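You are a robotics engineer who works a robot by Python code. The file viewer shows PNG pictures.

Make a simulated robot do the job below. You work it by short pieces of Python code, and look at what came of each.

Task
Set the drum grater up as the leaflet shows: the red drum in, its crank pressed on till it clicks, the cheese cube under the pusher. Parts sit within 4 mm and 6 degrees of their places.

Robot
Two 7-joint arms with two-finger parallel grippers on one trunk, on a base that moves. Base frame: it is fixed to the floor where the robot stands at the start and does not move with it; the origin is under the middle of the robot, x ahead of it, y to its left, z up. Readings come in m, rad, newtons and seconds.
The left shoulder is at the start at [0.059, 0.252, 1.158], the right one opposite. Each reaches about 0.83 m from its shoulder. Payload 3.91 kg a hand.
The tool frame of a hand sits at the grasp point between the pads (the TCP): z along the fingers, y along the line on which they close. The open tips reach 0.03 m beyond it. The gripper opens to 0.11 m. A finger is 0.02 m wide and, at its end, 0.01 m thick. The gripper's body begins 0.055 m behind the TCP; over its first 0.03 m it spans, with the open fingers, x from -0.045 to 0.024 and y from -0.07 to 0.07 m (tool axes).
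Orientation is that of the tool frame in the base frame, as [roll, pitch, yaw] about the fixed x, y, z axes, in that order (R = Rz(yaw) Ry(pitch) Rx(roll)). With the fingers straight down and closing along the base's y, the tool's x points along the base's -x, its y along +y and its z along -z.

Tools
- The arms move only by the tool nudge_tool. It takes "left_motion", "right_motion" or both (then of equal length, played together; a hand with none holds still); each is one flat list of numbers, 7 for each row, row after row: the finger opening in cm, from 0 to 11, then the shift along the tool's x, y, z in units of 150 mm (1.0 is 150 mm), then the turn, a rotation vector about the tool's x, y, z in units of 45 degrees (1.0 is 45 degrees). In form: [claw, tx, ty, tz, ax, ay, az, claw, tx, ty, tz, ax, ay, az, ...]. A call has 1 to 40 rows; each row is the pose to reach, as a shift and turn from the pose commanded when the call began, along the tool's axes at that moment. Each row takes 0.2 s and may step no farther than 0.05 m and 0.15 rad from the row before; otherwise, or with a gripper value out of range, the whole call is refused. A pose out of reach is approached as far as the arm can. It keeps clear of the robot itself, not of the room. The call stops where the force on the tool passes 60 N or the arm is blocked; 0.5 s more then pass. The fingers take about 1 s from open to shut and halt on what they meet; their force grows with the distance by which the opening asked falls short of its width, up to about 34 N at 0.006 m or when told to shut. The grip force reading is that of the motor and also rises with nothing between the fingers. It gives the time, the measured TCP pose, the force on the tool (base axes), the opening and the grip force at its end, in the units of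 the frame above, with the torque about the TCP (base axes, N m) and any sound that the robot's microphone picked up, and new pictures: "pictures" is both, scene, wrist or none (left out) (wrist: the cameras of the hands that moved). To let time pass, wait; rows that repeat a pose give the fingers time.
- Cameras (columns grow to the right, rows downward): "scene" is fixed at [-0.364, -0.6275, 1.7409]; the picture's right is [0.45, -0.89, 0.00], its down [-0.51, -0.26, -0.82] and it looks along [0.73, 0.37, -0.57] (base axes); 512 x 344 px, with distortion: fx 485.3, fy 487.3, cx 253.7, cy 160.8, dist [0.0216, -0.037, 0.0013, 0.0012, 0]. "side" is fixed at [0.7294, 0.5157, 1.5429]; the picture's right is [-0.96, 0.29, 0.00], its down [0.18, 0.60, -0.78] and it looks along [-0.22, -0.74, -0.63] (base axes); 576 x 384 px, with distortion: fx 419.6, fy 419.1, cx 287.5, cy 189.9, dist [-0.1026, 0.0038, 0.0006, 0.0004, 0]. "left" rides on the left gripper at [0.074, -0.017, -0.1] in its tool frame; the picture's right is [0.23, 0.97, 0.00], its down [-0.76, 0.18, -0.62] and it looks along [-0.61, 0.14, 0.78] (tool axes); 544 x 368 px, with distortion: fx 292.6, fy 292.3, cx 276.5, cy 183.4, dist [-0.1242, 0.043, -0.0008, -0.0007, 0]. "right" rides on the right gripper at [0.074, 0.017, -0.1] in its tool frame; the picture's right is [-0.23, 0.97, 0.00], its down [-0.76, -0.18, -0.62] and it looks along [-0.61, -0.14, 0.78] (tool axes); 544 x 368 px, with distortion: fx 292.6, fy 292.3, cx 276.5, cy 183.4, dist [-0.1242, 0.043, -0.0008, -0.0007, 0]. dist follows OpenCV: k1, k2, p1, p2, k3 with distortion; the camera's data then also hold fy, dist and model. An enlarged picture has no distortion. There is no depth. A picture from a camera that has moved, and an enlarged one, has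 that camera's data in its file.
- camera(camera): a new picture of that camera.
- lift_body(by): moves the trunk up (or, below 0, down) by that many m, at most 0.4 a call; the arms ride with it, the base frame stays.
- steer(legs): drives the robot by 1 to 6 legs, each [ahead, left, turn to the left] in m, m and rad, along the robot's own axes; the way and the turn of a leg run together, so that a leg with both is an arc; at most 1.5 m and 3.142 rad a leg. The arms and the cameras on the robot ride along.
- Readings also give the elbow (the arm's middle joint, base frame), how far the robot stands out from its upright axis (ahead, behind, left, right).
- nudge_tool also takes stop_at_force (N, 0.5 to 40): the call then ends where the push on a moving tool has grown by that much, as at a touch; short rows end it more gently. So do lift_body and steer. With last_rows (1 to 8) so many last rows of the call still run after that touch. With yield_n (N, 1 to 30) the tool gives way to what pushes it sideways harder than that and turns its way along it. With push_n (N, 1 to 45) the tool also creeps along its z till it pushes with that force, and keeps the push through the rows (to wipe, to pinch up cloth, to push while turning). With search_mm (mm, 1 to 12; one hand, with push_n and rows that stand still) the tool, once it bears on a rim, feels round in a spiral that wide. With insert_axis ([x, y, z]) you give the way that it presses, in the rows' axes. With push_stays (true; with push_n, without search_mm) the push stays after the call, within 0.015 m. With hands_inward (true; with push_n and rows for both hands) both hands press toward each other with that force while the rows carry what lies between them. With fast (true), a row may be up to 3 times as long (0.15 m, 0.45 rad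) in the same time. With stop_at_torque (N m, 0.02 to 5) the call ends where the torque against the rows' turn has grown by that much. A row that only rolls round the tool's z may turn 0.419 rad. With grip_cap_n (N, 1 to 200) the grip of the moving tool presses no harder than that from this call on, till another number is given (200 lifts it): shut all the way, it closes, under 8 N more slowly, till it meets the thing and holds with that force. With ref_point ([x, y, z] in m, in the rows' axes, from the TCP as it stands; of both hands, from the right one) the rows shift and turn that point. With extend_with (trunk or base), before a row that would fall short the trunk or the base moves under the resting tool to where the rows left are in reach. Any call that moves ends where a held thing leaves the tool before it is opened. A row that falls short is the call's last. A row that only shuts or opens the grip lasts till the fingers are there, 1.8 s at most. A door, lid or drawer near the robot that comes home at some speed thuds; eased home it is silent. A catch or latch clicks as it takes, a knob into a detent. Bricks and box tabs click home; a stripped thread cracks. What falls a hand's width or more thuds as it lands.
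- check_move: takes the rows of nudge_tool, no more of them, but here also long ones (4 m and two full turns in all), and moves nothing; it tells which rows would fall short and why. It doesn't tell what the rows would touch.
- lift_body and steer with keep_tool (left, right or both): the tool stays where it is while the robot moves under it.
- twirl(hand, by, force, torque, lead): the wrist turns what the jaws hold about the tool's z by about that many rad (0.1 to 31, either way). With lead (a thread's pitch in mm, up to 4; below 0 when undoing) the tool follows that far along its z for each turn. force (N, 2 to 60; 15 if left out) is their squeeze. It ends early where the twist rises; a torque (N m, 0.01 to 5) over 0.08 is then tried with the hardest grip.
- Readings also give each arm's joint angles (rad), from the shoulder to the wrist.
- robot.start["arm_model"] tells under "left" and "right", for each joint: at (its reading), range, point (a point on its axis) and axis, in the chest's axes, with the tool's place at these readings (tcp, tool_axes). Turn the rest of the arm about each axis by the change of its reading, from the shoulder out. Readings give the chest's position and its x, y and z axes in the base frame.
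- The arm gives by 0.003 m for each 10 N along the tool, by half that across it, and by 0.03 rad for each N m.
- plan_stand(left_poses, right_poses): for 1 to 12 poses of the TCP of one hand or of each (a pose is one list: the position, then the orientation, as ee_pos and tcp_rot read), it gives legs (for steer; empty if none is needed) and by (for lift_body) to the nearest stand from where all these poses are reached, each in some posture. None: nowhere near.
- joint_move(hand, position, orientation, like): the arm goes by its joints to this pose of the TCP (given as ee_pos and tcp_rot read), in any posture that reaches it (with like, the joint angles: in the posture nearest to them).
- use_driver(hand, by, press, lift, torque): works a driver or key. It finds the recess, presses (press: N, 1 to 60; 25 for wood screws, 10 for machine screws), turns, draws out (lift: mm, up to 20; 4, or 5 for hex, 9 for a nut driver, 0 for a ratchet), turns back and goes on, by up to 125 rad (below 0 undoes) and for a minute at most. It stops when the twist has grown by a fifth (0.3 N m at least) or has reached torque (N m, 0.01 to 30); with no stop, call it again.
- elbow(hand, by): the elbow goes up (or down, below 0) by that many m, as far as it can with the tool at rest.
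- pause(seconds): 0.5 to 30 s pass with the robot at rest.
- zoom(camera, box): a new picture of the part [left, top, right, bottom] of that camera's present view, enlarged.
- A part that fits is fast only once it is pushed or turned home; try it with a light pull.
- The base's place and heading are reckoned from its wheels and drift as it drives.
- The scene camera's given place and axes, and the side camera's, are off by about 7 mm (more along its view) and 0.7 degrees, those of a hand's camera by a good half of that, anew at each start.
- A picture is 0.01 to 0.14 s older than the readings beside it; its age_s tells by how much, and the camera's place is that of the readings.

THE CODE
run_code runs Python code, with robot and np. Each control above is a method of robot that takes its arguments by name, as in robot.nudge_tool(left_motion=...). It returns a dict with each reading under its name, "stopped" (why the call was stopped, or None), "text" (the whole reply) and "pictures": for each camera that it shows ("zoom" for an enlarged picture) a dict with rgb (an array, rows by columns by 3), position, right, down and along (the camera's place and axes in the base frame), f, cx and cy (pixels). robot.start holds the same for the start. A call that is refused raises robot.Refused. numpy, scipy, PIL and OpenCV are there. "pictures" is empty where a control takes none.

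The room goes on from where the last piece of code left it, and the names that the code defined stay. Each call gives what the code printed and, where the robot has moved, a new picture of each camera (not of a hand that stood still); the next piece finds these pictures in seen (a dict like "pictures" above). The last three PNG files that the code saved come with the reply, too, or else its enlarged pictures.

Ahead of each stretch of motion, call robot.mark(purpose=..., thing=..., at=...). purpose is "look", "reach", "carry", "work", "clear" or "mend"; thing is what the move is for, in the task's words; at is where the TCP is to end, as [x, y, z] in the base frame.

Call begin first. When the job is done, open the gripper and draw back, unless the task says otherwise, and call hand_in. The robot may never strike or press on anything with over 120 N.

Request:
begin()

```text
The code runs in /workdir/runs/start0.
clock: 0.0
left_ee_pos: [0.4048, 0.1536, 1.2212]
left_tcp_rot: [-3.14, 0.0, -3.14]
left_contact_force: [0.2, 0.9, 0.8]
left_wrist_torque: [0.01, 0.01, -0.01]
left_opening: 0.11
left_finger_force: 0.1
left_joint angles: [2.48, 0.627, -1.37, 1.822, -1.049, 1.911, -1.812]
left_elbow: [0.309, 0.4212, 1.2944]
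right_ee_pos: [0.2669, -0.1343, 1.1983]
right_tcp_rot: [3.141, 0.001, 3.14]
right_contact_force: [0.2, 0.2, 0.5]
right_wrist_torque: [0.01, 0.01, 0.0]
right_opening: 0.11
right_finger_force: 0.0
right_joint angles: [2.218, 0.504, -0.892, 2.244, -0.878, 2.011, -1.173]
right_elbow: [0.3528, -0.3907, 1.2433]
trunk travel left (down, up): [-0.419, 0.095]
robot x, y, heading: [-0.0013, -0.0035, 0.004]
stands out: [0.449, 0.283, 0.492, 0.468]
chest position: [0.04, 0.0, 1.1658]
chest axes: [[0.9082, 0.0, -0.4186], [0.0, 1.0, 0.0], [0.4186, 0.0, 0.9082]]
at 0 s; pictures: scene, right, left, side
```

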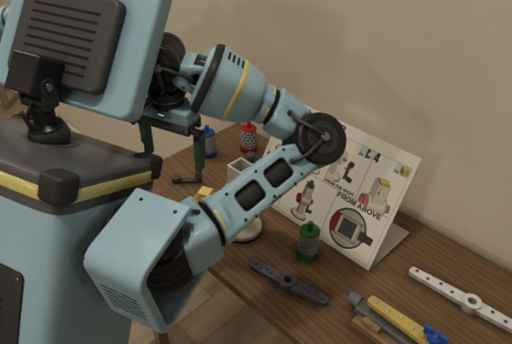

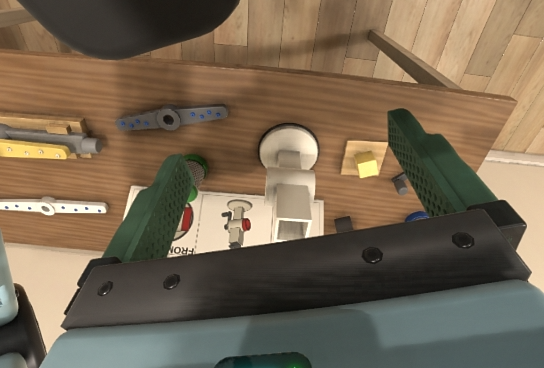

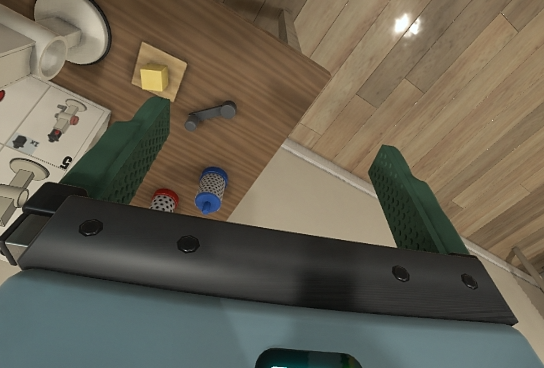

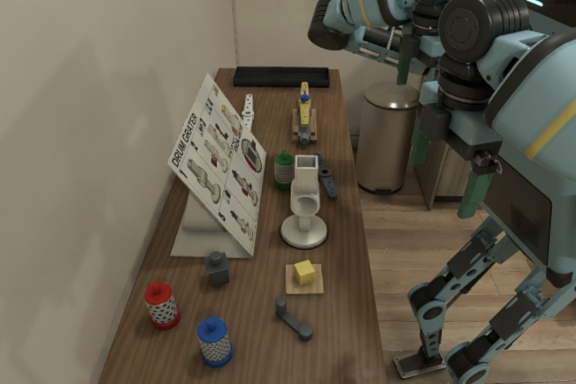

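```python
from PIL import Image
import cv2
print(robot.start.keys())
for k,v in robot.start['pictures'].items():
    print(k,{kk:(vv if kk!='rgb' else vv.shape) for kk,vv in v.items()})
def save(p,name):
    Image.fromarray(p['rgb']).save(name)
z1=robot.zoom(camera='scene',box=[270,110,430,280]); save(z1['pictures']['zoom'],'z1.png')
z2=robot.zoom(camera='side',box=[160,60,290,270]); save(z2['pictures']['zoom'],'z2.png')
z3=robot.zoom(camera='side',box=[130,130,370,384]); save(z3['pictures']['zoom'],'z3.png')
print(z1['text']); print({k:v for k,v in z1['pictures']['zoom'].items() if k!='rgb'}, z1['pictures']['zoom']['rgb'].shape)
print(robot.start['arm_model'])
```

```text
dict_keys(['stopped', 'text', 'clock', 'left_ee_pos', 'left_tcp_rot', 'left_contact_force', 'left_wrist_torque', 'left_opening', 'left_finger_force', 'left_joint angles', 'left_elbow', 'right_ee_pos', 'right_tcp_rot', 'right_contact_force', 'right_wrist_torque', 'right_opening', 'right_finger_force', 'right_joint angles', 'right_elbow', 'trunk travel left (down, up)', 'robot x, y, heading', 'stands out', 'chest position', 'chest axes', 'pictures', 'arm_model'])
scene {'position': array([-0.364 , -0.6275,  1.7409]), 'right': array([ 0.4513, -0.8924,  0.    ]), 'down': array([-0.5113, -0.2586, -0.8195]), 'along': array([ 0.7313,  0.3699, -0.573 ]), 'f': 485.3, 'cx': 253.7, 'cy': 160.8, 'fy': 487.3, 'dist': array([ 0.0216, -0.037 ,  0.0013,  0.0012,  0.    ]), 'model': 'radial', 'age_s': 0.043, 'rgb': (344, 512, 3)}
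right {'position': array([ 0.1922, -0.1178,  1.2999]), 'right': array([2.263e-01, 9.741e-01, 2.000e-04]), 'down': array([ 0.7615, -0.1771,  0.6235]), 'along': array([ 0.6074, -0.1409, -0.7818]), 'f': 292.6, 'cx': 276.5, 'cy': 183.4, 'fy': 292.3, 'dist': array([-0.1242,  0.043 , -0.0008, -0.0007,  0.    ]), 'model': 'radial', 'age_s': 0.049, 'rgb': (368, 544, 3)}
left {'position': array([0.3311, 0.1351, 1.3217]), 'right': array([-2.281e-01,  9.736e-01,  3.000e-04]), 'down': array([0.7616, 0.1782, 0.6231]), 'along': array([ 0.6067,  0.1423, -0.7822]), 'f': 292.6, 'cx': 276.5, 'cy': 183.4, 'fy': 292.3, 'dist': array([-0.1242,  0.043 , -0.0008, -0.0007,  0.    ]), 'model': 'radial', 'age_s': 0.048, 'rgb': (368, 544, 3)}
side {'position': array([0.7294, 0.5157, 1.5429]), 'right': array([-0.9583,  0.2857,  0.    ]), 'down': array([ 0.1801,  0.6041, -0.7763]), 'along': array([-0.2218, -0.7439, -0.6304]), 'f': 419.6, 'cx': 287.5, 'cy': 189.9, 'fy': 419.1, 'dist': array([-0.1026,  0.0038,  0.0006,  0.0004,  0.    ]), 'model': 'radial', 'age_s': 0.024, 'rgb': (384, 576, 3)}
2.04 times; it has an f, cx and cy of its own
{'position': array([-0.364 , -0.6275,  1.7409]), 'right': array([ 0.4513, -0.8924,  0.    ]), 'down': array([-0.5113, -0.2586, -0.8195]), 'along': array([ 0.7313,  0.3699, -0.573 ]), 'f': 992.0, 'cx': 59.7, 'cy': 103.3, 'age_s': 0.043} (346, 512, 3)
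{'left': {'at': [2.47941, 0.6271, -1.36991, 1.82265, -1.04877, 1.91096, -1.81235], 'range': [[-1.15192, 2.96706], [-0.40143, 2.56563], [-2.56563, 2.56563], [0.03491, 2.51327], [-2.86234, 2.86234], [-2.00713, 2.00713], [-3.00197, 3.00197]], 'point': [[0.02, 0.182, 0.0], [0.02, 0.252, 0.0], [0.0697, 0.3106, 0.0638], [0.1916, 0.4235, 0.2298], [0.214, 0.3447, 0.2919], [0.2278, 0.1536, 0.3752], [0.2508, 0.1536, 0.3252]], 'axis': [[0.0, -1.0, 0.0], [-0.7886, 0.0, 0.6149], [-0.4979, -0.5868, -0.6386], [0.8448, -0.1616, -0.5102], [-0.0659, 0.9146, -0.3989], [0.8816, 0.2407, 0.4061], [-0.4187, 0.0011, 0.9081]], 'slides': [False, False, False, False, False, False, False], 'tcp': [0.3073, 0.1534, 0.2026], 'tool_axes': [[-0.9081, -0.0015, -0.4187], [-0.0009, 1.0, -0.0016], [0.4187, -0.0011, -0.9081]]}, 'right': {'at': [2.21901, 0.50405, -0.89239, 2.2438, -0.87738, 2.00992, -1.17304], 'range': [[-1.15192, 2.96706], [-0.40143, 2.56563], [-2.56563, 2.56563], [0.03491, 2.51327], [-2.86234, 2.86234], [-2.00713, 2.00713], [-3.00197, 3.00197]], 'point': [[0.02, -0.182, 0.0], [0.02, -0.252, 0.0], [0.0897, -0.3002, 0.0528], [0.2499, -0.3923, 0.1978], [0.216, -0.3089, 0.2473], [0.1121, -0.1346, 0.2972], [0.1352, -0.1346, 0.2473]], 'axis': [[0.0, -1.0, 0.0], [0.6038, 0.0, -0.7971], [0.698, -0.483, 0.5287], [-0.7118, -0.5494, 0.4376], [-0.497, 0.8342, 0.2391], [-0.8367, -0.3876, -0.3868], [0.4195, 0.0004, -0.9078]], 'slides': [False, False, False, False, False, False, False], 'tcp': [0.1918, -0.1345, 0.1247], 'tool_axes': [[-0.9078, -0.0002, -0.4195], [-0.0004, 1.0, 0.0003], [0.4195, 0.0004, -0.9078]]}}
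at 0 s; pictures: z1.png, z2.png, z3.png
```

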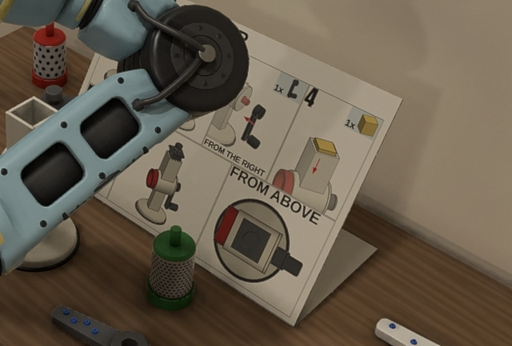

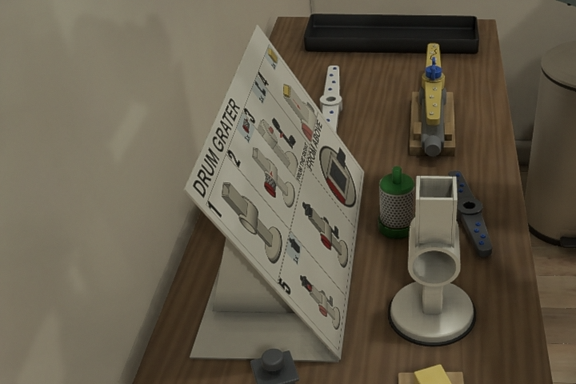

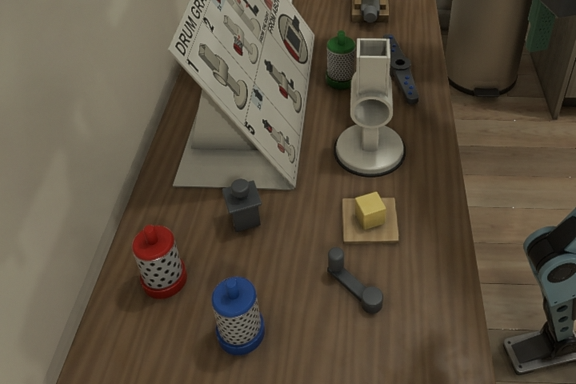

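```python
def zm(cam,box,name=None,up=1):
    z=robot.zoom(camera=cam,box=list(box))['pictures']['zoom']
    if name:
        im=Image.fromarray(z['rgb'])
        if up!=1: im=im.resize((int(im.width*up),int(im.height*up)),Image.LANCZOS)
        im.save(name)
    return z
a=zm('scene',[320,135,420,210],'z1.png',1.8)
b=zm('scene',[280,170,390,255],'z2.png',1.8)
c=zm('side',[165,100,265,200],'z3.png',1.8)
```

```text
at 0 s; pictures: z1.png, z2.png, z3.png
```

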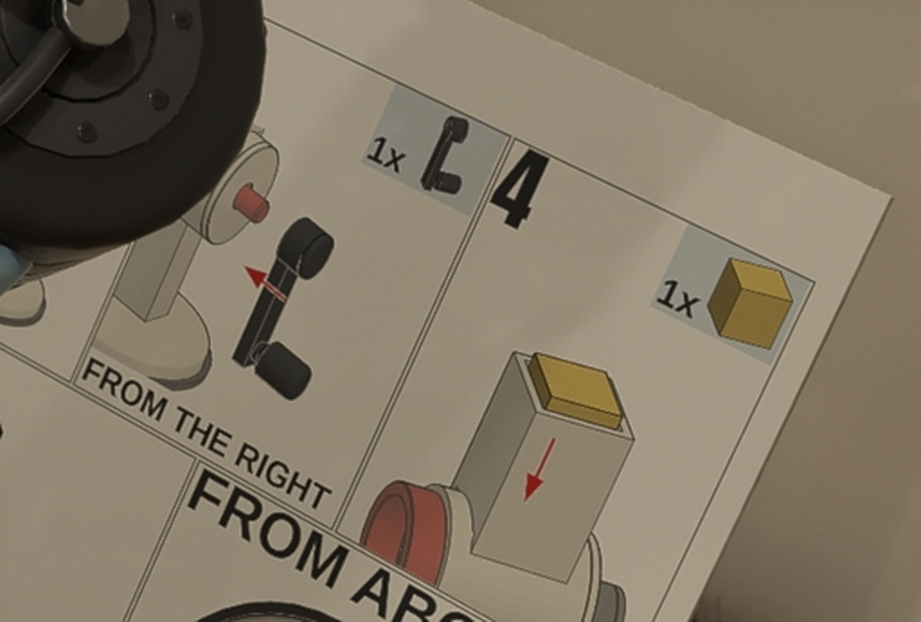

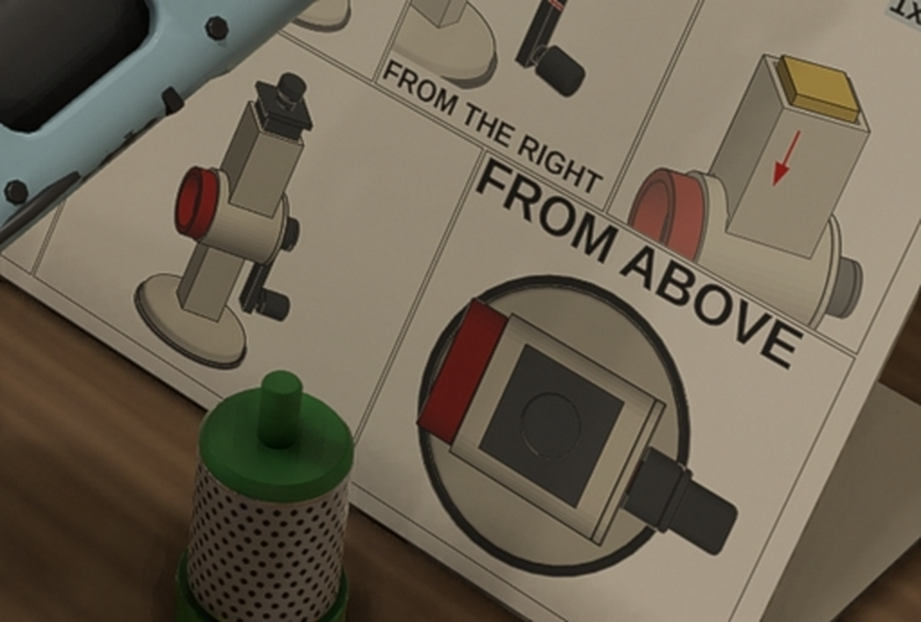

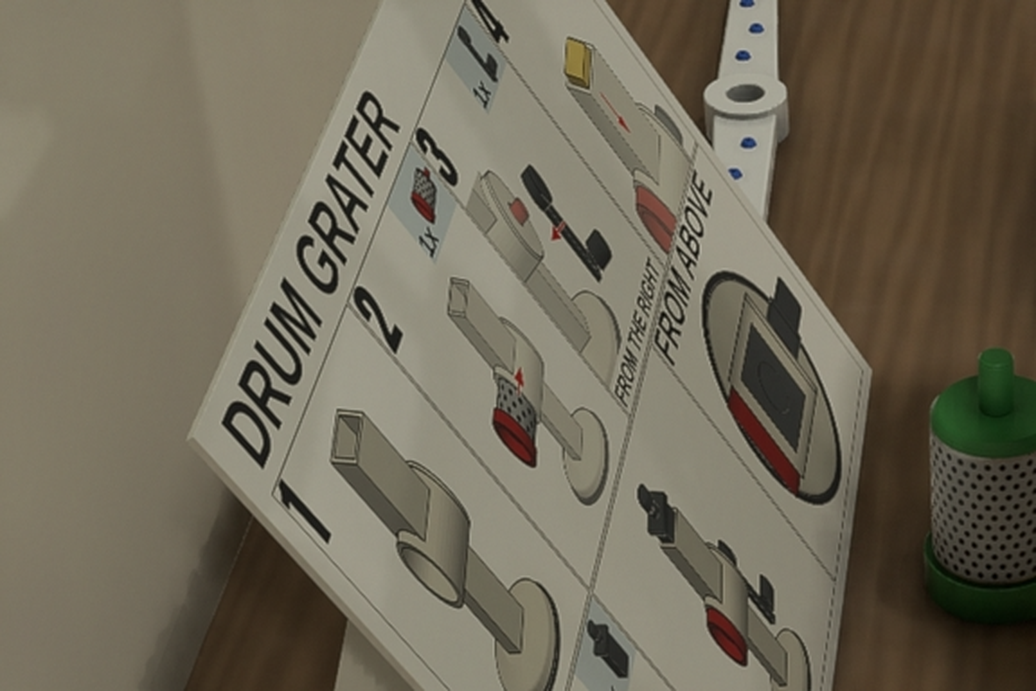

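```python
a=zm('side',[255,145,355,255],'z1.png',1.8)
b=zm('side',[130,245,260,375],'z2.png',1.8)
c=zm('side',[255,250,350,350],'z3.png',1.8)
```

```text
at 0 s; pictures: z1.png, z2.png, z3.png
```

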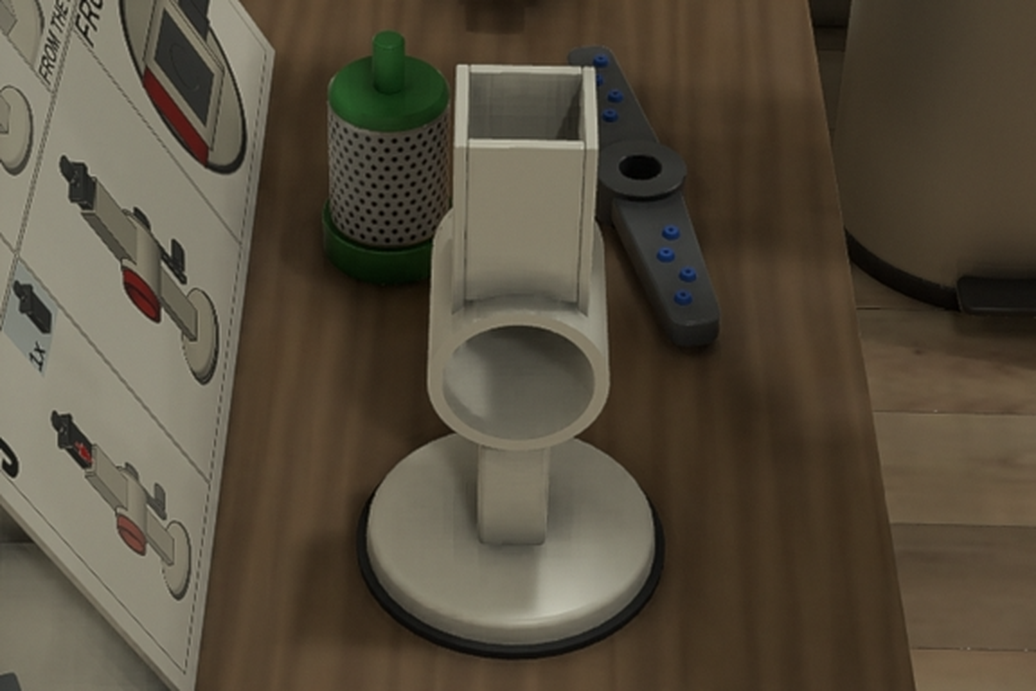

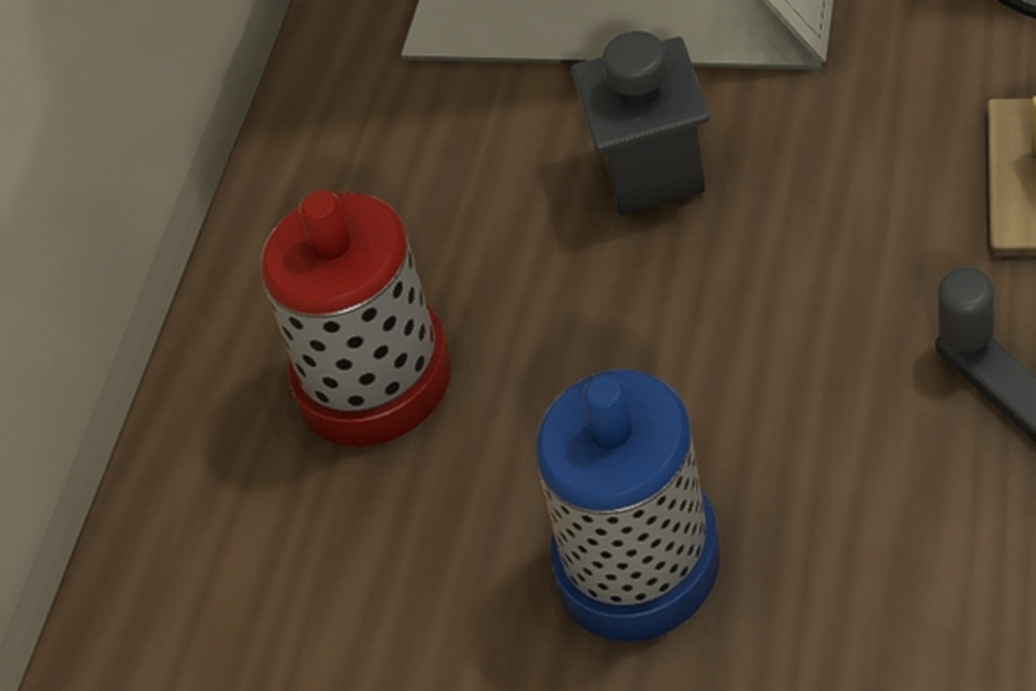

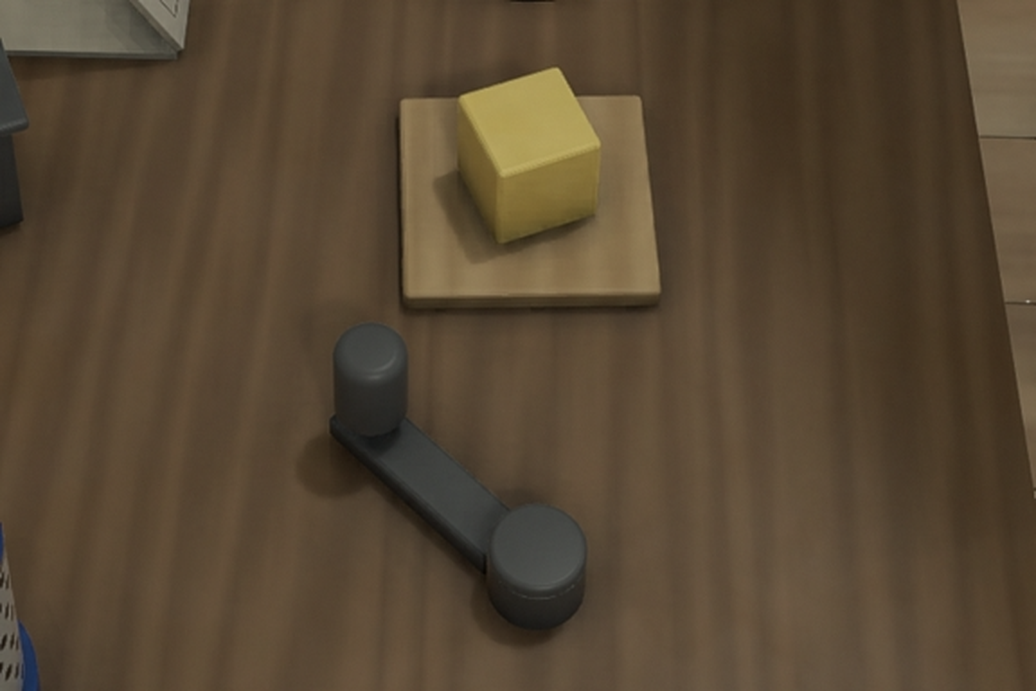

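```python
a=zm('left',[0,0,170,220],'z1.png',1.8)
b=zm('left',[120,40,270,220],'z2.png',1.8)
c=zm('right',[170,110,440,260],'z3.png',1.8)
```

```text
at 0 s; pictures: z1.png, z2.png, z3.png
```

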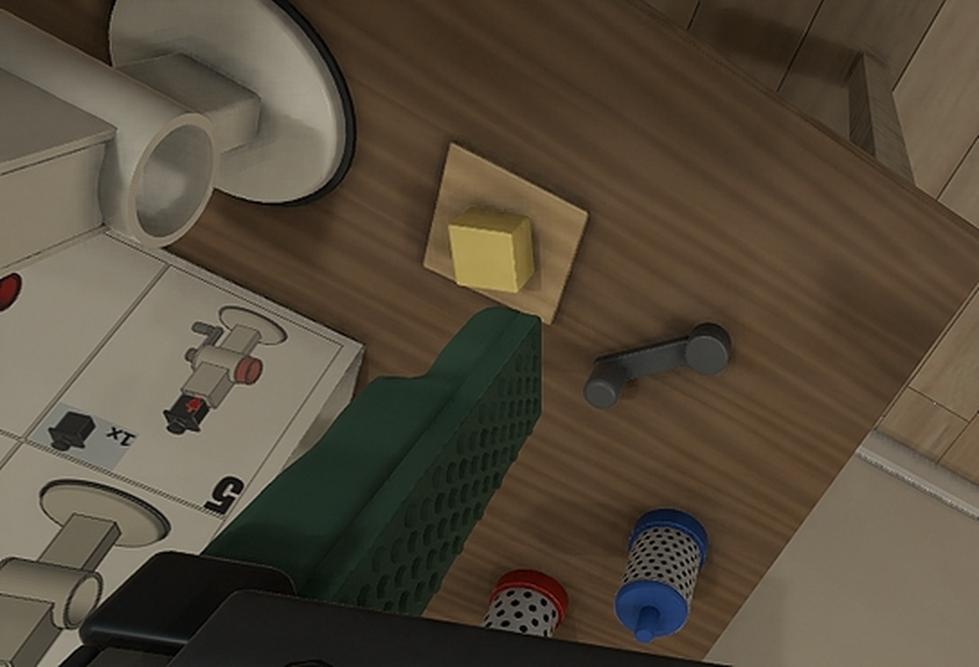

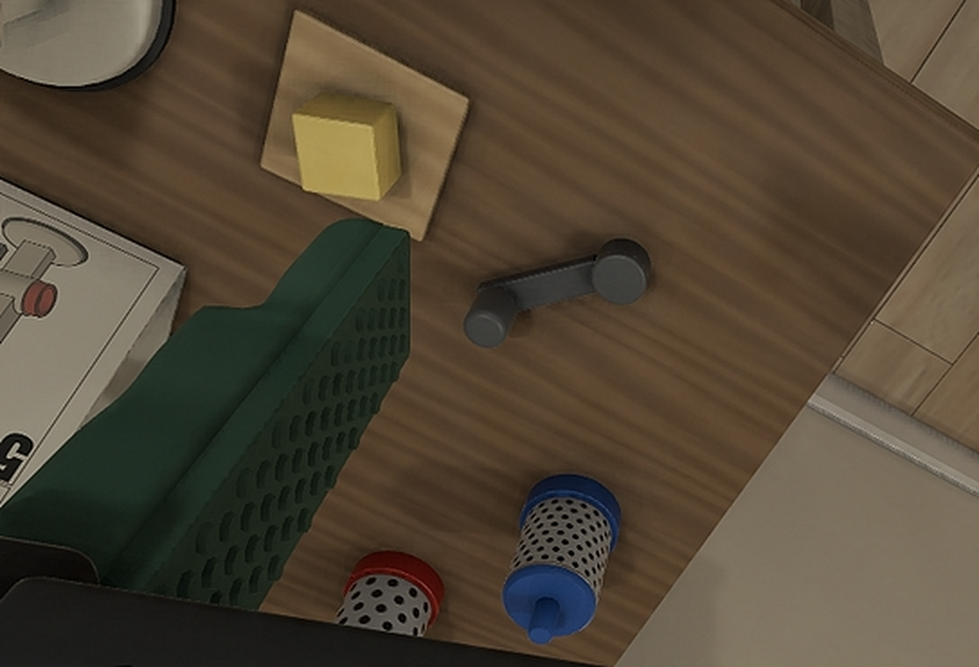

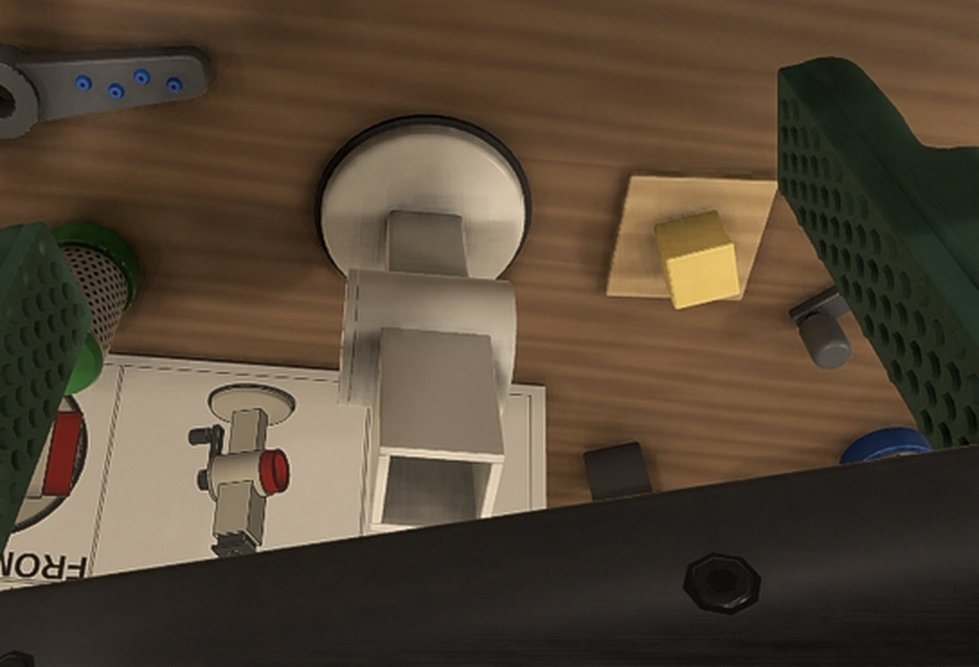

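```python
from scipy.spatial.transform import Rotation as Rot
from scipy.optimize import least_squares
np.set_printoptions(precision=4,suppress=True,linewidth=160)
def ray(p,uv,up=1):
    u,v=uv
    if up!=1: u=(u+0.5)/up-0.5; v=(v+0.5)/up-0.5
    fy=p.get('fy',p['f'])
    if 'dist' in p and p['dist'] is not None:
        K=np.array([[p['f'],0,p['cx']],[0,fy,p['cy']],[0,0,1.]])
        x,y=cv2.undistortPointsIter(np.array([[[u,v]]],float),K,np.array(p['dist'],float),None,None,(3,50,1e-9))[0,0]
    else:
        x=(u-p['cx'])/p['f']; y=(v-p['cy'])/fy
    d=np.array(p['right'])*x+np.array(p['down'])*y+np.array(p['along'])
    return np.array(p['position'],float),d/np.linalg.norm(d)
def proj(p,P,up=1):
    P=np.atleast_2d(P)-np.array(p['position'])
    c=np.stack([P@p['right'],P@p['down'],P@p['along']],1)
    x=c[:,0]/c[:,2]; y=c[:,1]/c[:,2]
    if 'dist' in p and p['dist'] is not None:
        k1,k2,p1,p2,k3=p['dist']; r2=x*x+y*y; s=1+k1*r2+k2*r2*r2+k3*r2**3
        x,y=x*s+2*p1*x*y+p2*(r2+2*x*x), y*s+p1*(r2+2*y*y)+2*p2*x*y
    uv=np.stack([x*p['f']+p['cx'],y*p.get('fy',p['f'])+p['cy']],1)
    return (uv+0.5)*up-0.5
def tri(*rays):
    A=np.zeros((3,3));b=np.zeros(3)
    for o,d in rays:
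        M=np.eye(3)-np.outer(d,d);A+=M;b+=M@o
    X=np.linalg.solve(A,b)
    return X,[round(float(np.linalg.norm(np.cross(X-o,d)))*1000,1) for o,d in rays]
def onz(r,z):
    o,d=r; return o+d*(z-o[2])/d[2]
S1=zm('side',[255,145,355,255]);S2=zm('side',[130,245,260,375]);S3=zm('side',[255,250,350,350])
L1=zm('left',[0,0,170,220]);L2=zm('left',[120,40,270,220]);R1=zm('right',[170,110,440,260])
U=1.8
print('board corners')
print(tri(ray(S3,(640,97),U),ray(L2,(295,11),U),ray(R1,(631,176),U)))
print(tri(ray(S3,(401,100),U),ray(L2,(261,164),U),ray(R1,(607,294),U)))
print(tri(ray(S3,(660,292),U),ray(L2,(468,98),U)))
print(tri(ray(S3,(404,297),U),ray(L2,(423,238),U)))
print('cheese top')
print(tri(ray(S3,(558,69),U),ray(L2,(293,113),U),ray(R1,(666,260),U)))
print(tri(ray(S3,(459,98),U),ray(L2,(303,190),U),ray(R1,(675,308),U)))
print(tri(ray(S3,(501,176),U),ray(L2,(380,200),U),ray(R1,(739,294),U)))
print(tri(ray(S3,(600,145),U),ray(L2,(372,125),U),ray(R1,(733,245),U)))
print('hub top',tri(ray(S3,(538,545),U),ray(L2,(619,279),U)))
print('knob top',tri(ray(S3,(370,349),U),ray(L2,(484,328),U),ray(R1,(833,356),U)))
print('blue tip',tri(ray(S2,(603,390),U),ray(L2,(540,635),U)))
print('chute')
print(tri(ray(S1,(595,66),U),ray(R1,(378,450),U)))
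print(tri(ray(S1,(598,147),U),ray(R1,(504,456),U)))
print(tri(ray(S1,(456,66),U),ray(R1,(372,529),U)))
print('mouth',tri(ray(S1,(519,380),U),ray(L1,(174,180),U)))
```

```text
board corners
(array([ 0.4821, -0.0519,  0.8326]), [1.6, 4.4, 3.2])
(array([ 0.5563, -0.0722,  0.8321]), [2.8, 5.8, 3.7])
(array([0.5012, 0.0191, 0.824 ]), [1.8, 1.8])
(array([ 0.5768, -0.0021,  0.8217]), [2.9, 2.9])
cheese top
(array([ 0.5143, -0.043 ,  0.8661]), [1.8, 5.0, 3.6])
(array([ 0.5476, -0.0406,  0.8659]), [1.8, 4.5, 3.2])
(array([ 0.5447, -0.0071,  0.8664]), [1.8, 5.0, 3.6])
(array([ 0.5118, -0.0098,  0.8668]), [2.0, 5.3, 3.8])
hub top (array([0.5682, 0.0993, 0.837 ]), [1.8, 1.8])
knob top (array([0.5995, 0.042 , 0.8665]), [2.3, 5.7, 4.1])
blue tip (array([0.739 , 0.0896, 0.9245]), [2.2, 2.2])
chute
(array([ 0.4552, -0.18  ,  1.0333]), [0.1, 0.1])
(array([ 0.4698, -0.1355,  1.0328]), [0.5, 0.5])
(array([ 0.5003, -0.1935,  1.0322]), [1.1, 1.1])
mouth (array([ 0.4928, -0.1375,  0.9326]), [2.4, 2.4])
at 0 s; pictures: 017_zoom.png, 018_zoom.png, 019_zoom.png
```

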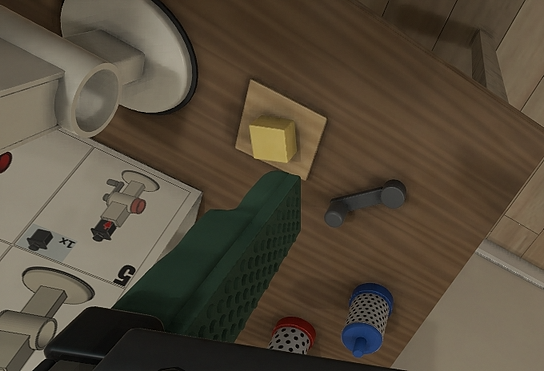

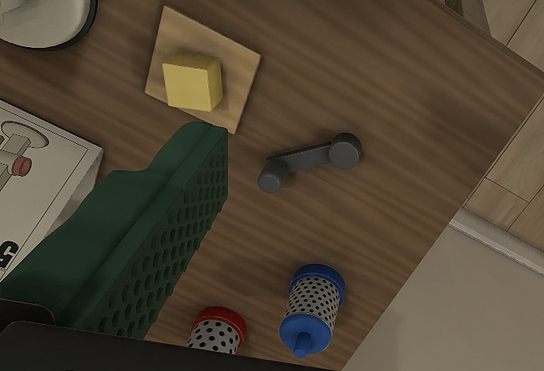

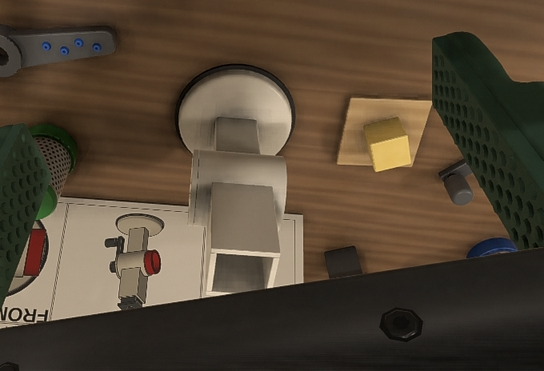

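```python
S4=zm('side',[390,20,540,230],'z1.png',1.8)
C1=zm('scene',[165,110,275,215],'z2.png',1.8)
C2=zm('scene',[120,60,250,190],'z3.png',1.8)
```

```text
at 0 s; pictures: z1.png, z2.png, z3.png
```

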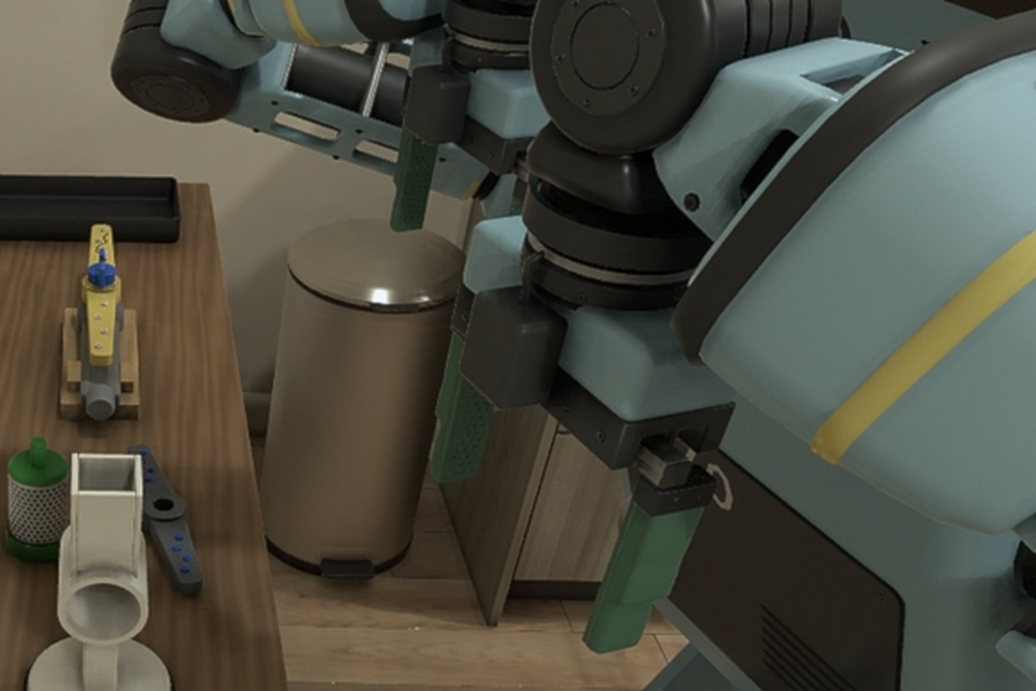

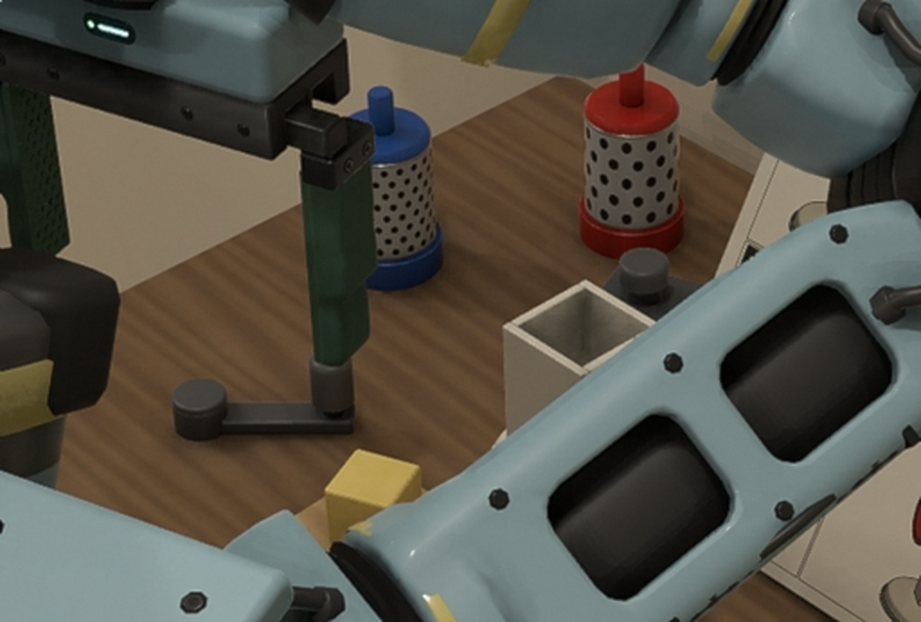

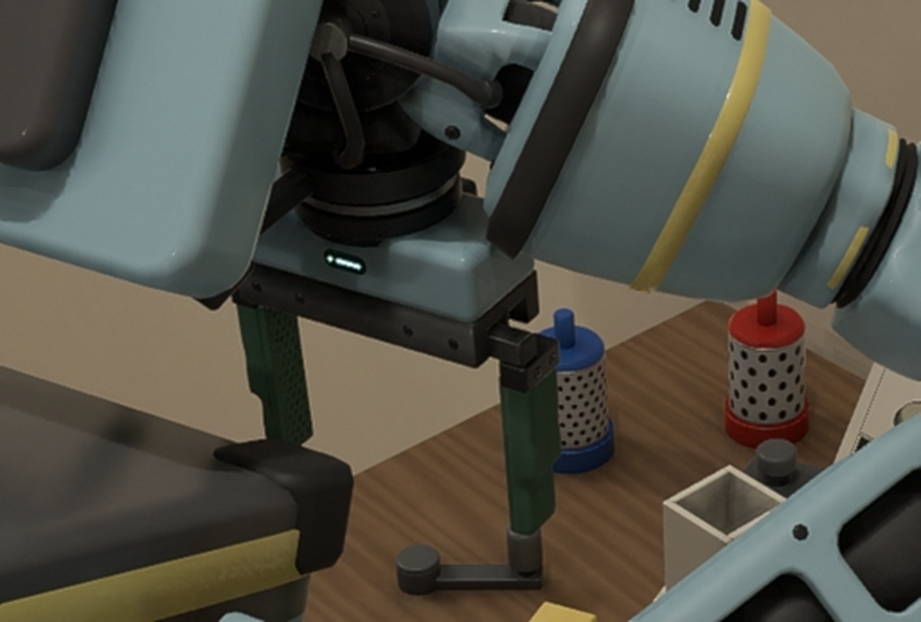

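```python
def corr(p,d,frame=None):
    # d: 3 translation, 3 rotation in camera axes
    Rc=np.stack([p['right'],p['down'],p['along']],1)
    u,_,vt=np.linalg.svd(Rc);Rc=u@vt
    Rn=Rc@Rot.from_rotvec(d[3:6]).as_matrix()
    q=dict(p);q['position']=np.array(p['position'])+Rc@d[:3];q['right'],q['down'],q['along']=Rn.T
    return q
OBS=[]
def ob(name,*l):
    for cam,p,uv,up in l: OBS.append((name,cam,p,np.array(uv,float),up))
s=lambda p,uv:('side',p,uv,U); l_=lambda p,uv:('left',p,uv,U); r_=lambda p,uv:('right',p,uv,U); c_=lambda p,uv:('scene',p,uv,U)
ob('b1',s(S3,(640,97)),l_(L2,(295,11)),r_(R1,(631,176)))
ob('b2',s(S3,(401,100)),l_(L2,(261,164)),r_(R1,(607,294)))
ob('b3',s(S3,(660,292)),l_(L2,(468,98)))
ob('b4',s(S3,(404,297)),l_(L2,(423,238)))
ob('c1',s(S3,(558,69)),l_(L2,(293,113)),r_(R1,(666,260)),c_(C1,(387,508)))
ob('c2',s(S3,(459,98)),l_(L2,(303,190)),r_(R1,(675,308)),c_(C1,(419,466)))
ob('c3',s(S3,(501,176)),l_(L2,(380,200)),r_(R1,(739,294)),c_(C1,(358,450)))
ob('c4',s(S3,(600,145)),l_(L2,(372,125)),r_(R1,(733,245)),c_(C1,(326,490)))
ob('hub',s(S3,(538,545)),l_(L2,(619,279)),c_(C1,(199,396)))
ob('knob',s(S3,(370,349)),l_(L2,(484,328)),r_(R1,(833,356)))
ob('bluetip',s(S2,(603,390)),l_(L2,(540,635)),c_(C1,(380,92)))
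ob('redcap',s(S2,(329,244)),c_(C1,(632,100)))
ob('pknob',s(S2,(634,54)),c_(C1,(644,262)))
ob('h1',s(S1,(595,66)),r_(R1,(378,450)))
ob('h2',s(S1,(598,147)),r_(R1,(504,456)),c_(C1,(504,326)))
ob('h3',s(S1,(456,66)),r_(R1,(372,529)))
ob('h4',s(S1,(454,146)),c_(C1,(586,281)))
ob('mouth',s(S1,(519,380)),l_(L1,(174,180)))
ob('greentip',s(S1,(389,39)),c_(b if False else zm('scene',[280,170,390,255]),(282,382)))
ob('leaf',l_(L2,(186,268)),r_(R1,(545,386)),s(S2,(824,60)))
ob('tcorner',l_(L2,(1005,150)))
OBS.pop()
def bundle(OBS,cams=('side','scene','left','right'),fixed={},extra=None):
    names=sorted({o[0] for o in OBS if o[0] not in fixed})
    X0=[tri(*[ray(o[2],o[3],o[4]) for o in OBS if o[0]==n])[0] for n in names]
    nc=len(cams)
    def f(x):
        D={c:x[6*i:6*i+6] for i,c in enumerate(cams)}
        X=dict(zip(names,x[6*nc:].reshape(-1,3)));X.update(fixed)
        r=[]
        for n,c,p,uv,up in OBS:
            r+=list((proj(corr(p,D[c]),X[n],up)[0]-uv)/2.0)
        for c in cams:
            k=1 if c in('side','scene') else .55
            r+=list(D[c][:3]/(np.array([.004,.004,.007])*k))+list(D[c][3:]/(0.008*k))
        if extra: r+=list(extra(X,D))
        return np.array(r)
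    sol=least_squares(f,np.r_[np.zeros(6*nc),np.ravel(X0)],loss='soft_l1',x_scale=0.01)
    x=sol.x
    D={c:x[6*i:6*i+6] for i,c in enumerate(cams)}
    X=dict(zip(names,x[6*nc:].reshape(-1,3)))
    return D,X,sol.fun[:2*len(OBS)].reshape(-1,2)*2
def ex(X,D):
    r=[]
    for g in (['b1','b2','b3','b4'],['c1','c2','c3','c4'],['h1','h2','h3','h4']):
        z=np.array([X[n][2] for n in g]); r+=list((z-z.mean())/0.0005)
    return r
D,X,res=bundle(OBS,extra=ex)
for c in D: print(c,D[c][:3]*1000,np.degrees(D[c][3:]))
for n in X: print(n,X[n])
print([(o[0],o[1],np.round(r,1).tolist()) for o,r in zip(OBS,res) if np.abs(r).max()>2.5])
FL=zm('left',[100,80,200,180],'z1.png',1.8);FL2=zm('left',[350,130,450,230],'z2.png',1.8)
FS=zm('side',[400,140,510,230],'z3.png',1.8)
```

```text
side [-0.4673 -0.0106  1.5782] [-0.2095 -0.0406 -0.0499]
scene [0.7129 2.7545 7.0038] [-0.8007  0.1715 -0.0652]
left [ 0.5369  2.7593 -0.267 ] [-0.3937 -0.0011 -0.0539]
right [-0.8007 -1.2199 -2.047 ] [ 0.1728 -0.2151 -0.1683]
b1 [ 0.4846 -0.0528  0.827 ]
b2 [ 0.5596 -0.0735  0.827 ]
b3 [0.5051 0.0223 0.827 ]
b4 [0.5806 0.0019 0.8269]
bluetip [0.741  0.0931 0.9296]
c1 [ 0.5169 -0.0433  0.8618]
c2 [ 0.5505 -0.0408  0.8619]
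c3 [ 0.5476 -0.0075  0.8619]
c4 [ 0.5146 -0.0102  0.862 ]
greentip [ 0.478  -0.3608  0.9279]
h1 [ 0.456  -0.1821  1.0283]
h2 [ 0.4708 -0.1369  1.0283]
h3 [ 0.5013 -0.1955  1.028 ]
h4 [ 0.516  -0.1515  1.0281]
hub [0.5715 0.1023 0.8404]
knob [0.6027 0.0422 0.863 ]
leaf [ 0.6239 -0.1165  0.8264]
mouth [ 0.4965 -0.1341  0.9347]
pknob [ 0.7072 -0.0811  0.896 ]
redcap [ 0.8283 -0.0121  0.906 ]
[]
at 0 s; pictures: z1.png, z2.png, z3.png
```

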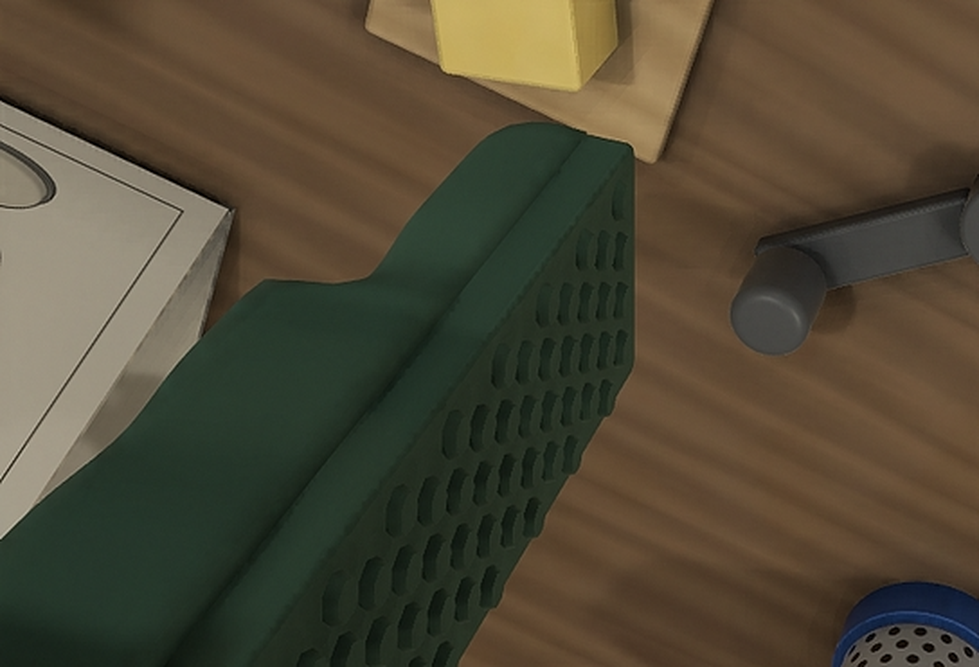

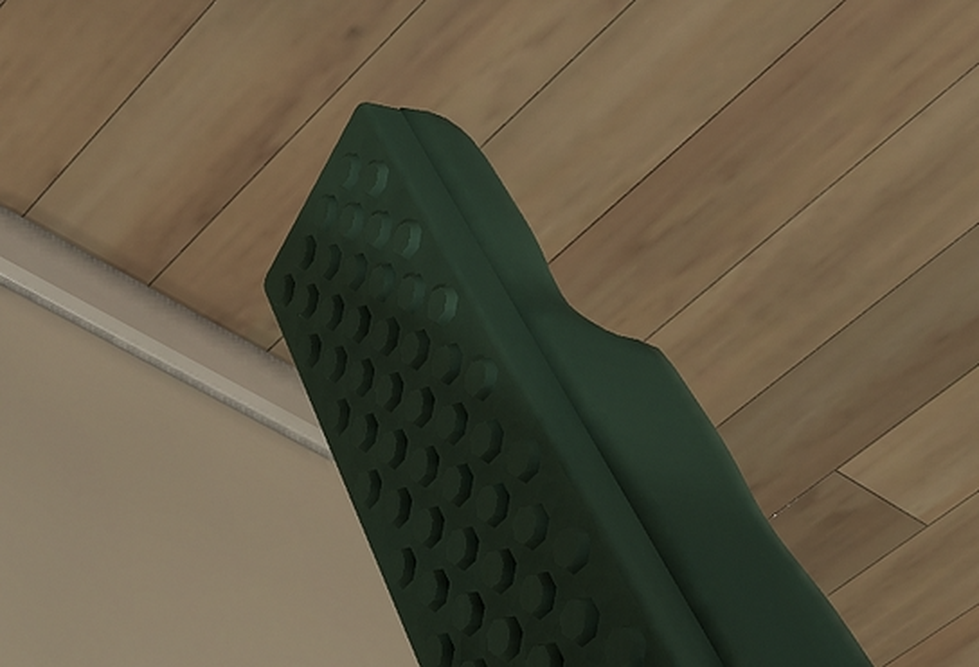

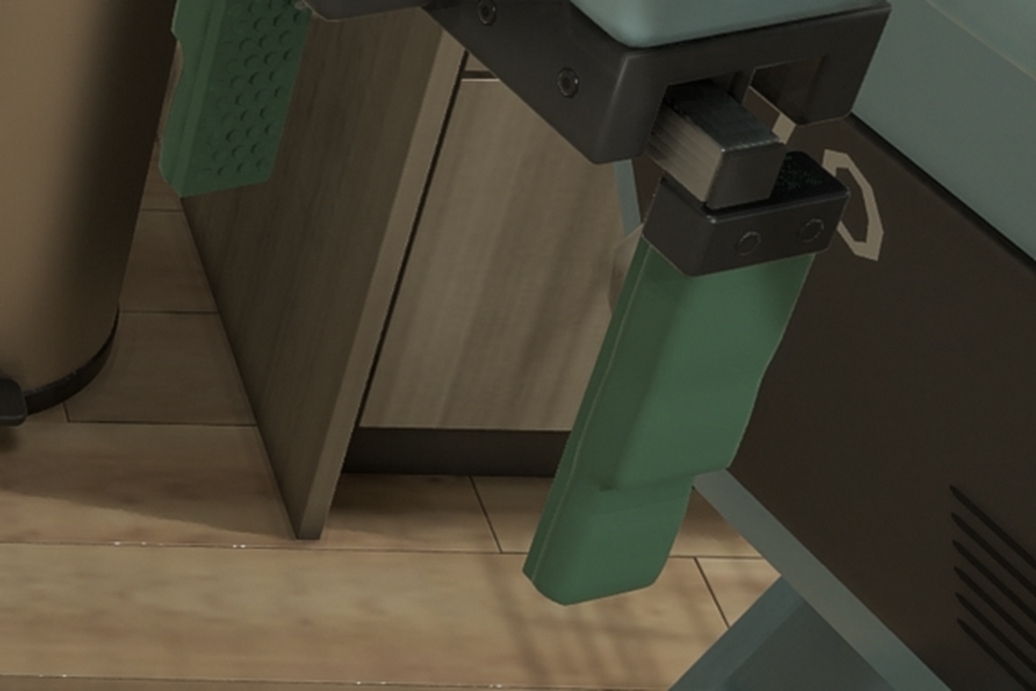

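```python
def pose(r,h): return np.array(r[h+'_ee_pos'],float),Rot.from_euler('xyz',r[h+'_tcp_rot']).as_matrix()
pL,RL=pose(robot.start,'left');pR,RR=pose(robot.start,'right')
print(pL,RL)
FR=zm('right',[120,140,220,240],'z1.png',1.8);FR2=zm('right',[350,90,450,190],'z2.png',1.8)
FS2=zm('side',[380,50,440,100],'z3.png',1.8)
for nm,p,tp in[('FL',FL,[(.01,-.055,.03),(-.01,-.055,.03)]),('FL2',FL2,[(.01,.055,.03),(-.01,.055,.03)])]:
    print(nm,proj(p,pL+np.array(tp)@RL.T,U), proj(corr(p,D['left']),pL+np.array(tp)@RL.T,U))
print('FS',proj(FS,pL+np.array([(-.01,-.055,.03),(.01,-.055,.03),(-.01,.055,.03)])@RL.T,U))
for nm,p,tp in[('FR',FR,[(.01,-.055,.03),(-.01,-.055,.03)]),('FR2',FR2,[(.01,.055,.03),(-.01,.055,.03)]),('FS2',FS2,[(-.01,-.055,.03),(.01,-.055,.03)])]:
    print(nm,proj(p,pR+np.array(tp)@RR.T,U))
```

```text
[0.4048 0.1536 1.2212] [[-1.     -0.0016  0.    ]
 [-0.0016  1.     -0.0016]
 [ 0.     -0.0016 -1.    ]]
FL [[637.2847 155.5104]
 [636.844  390.0737]] [[630.395  104.353 ]
 [630.8345 342.3149]]
FL2 [[376.6961 111.6519]
 [272.7803 303.774 ]] [[370.0267  65.6273]
 [266.1414 260.1034]]
FS [[188.2721 199.4746]
 [279.8612 182.2083]
 [526.0071 569.4787]]
FR [[514.874   39.8441]
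 [616.4576 232.6862]]
FR2 [[382.0345  88.9017]
 [380.368  322.2587]]
FS2 [[365.146  500.3677]
 [478.8197 484.853 ]]
at 0 s; pictures: z1.png, z2.png, z3.png
```

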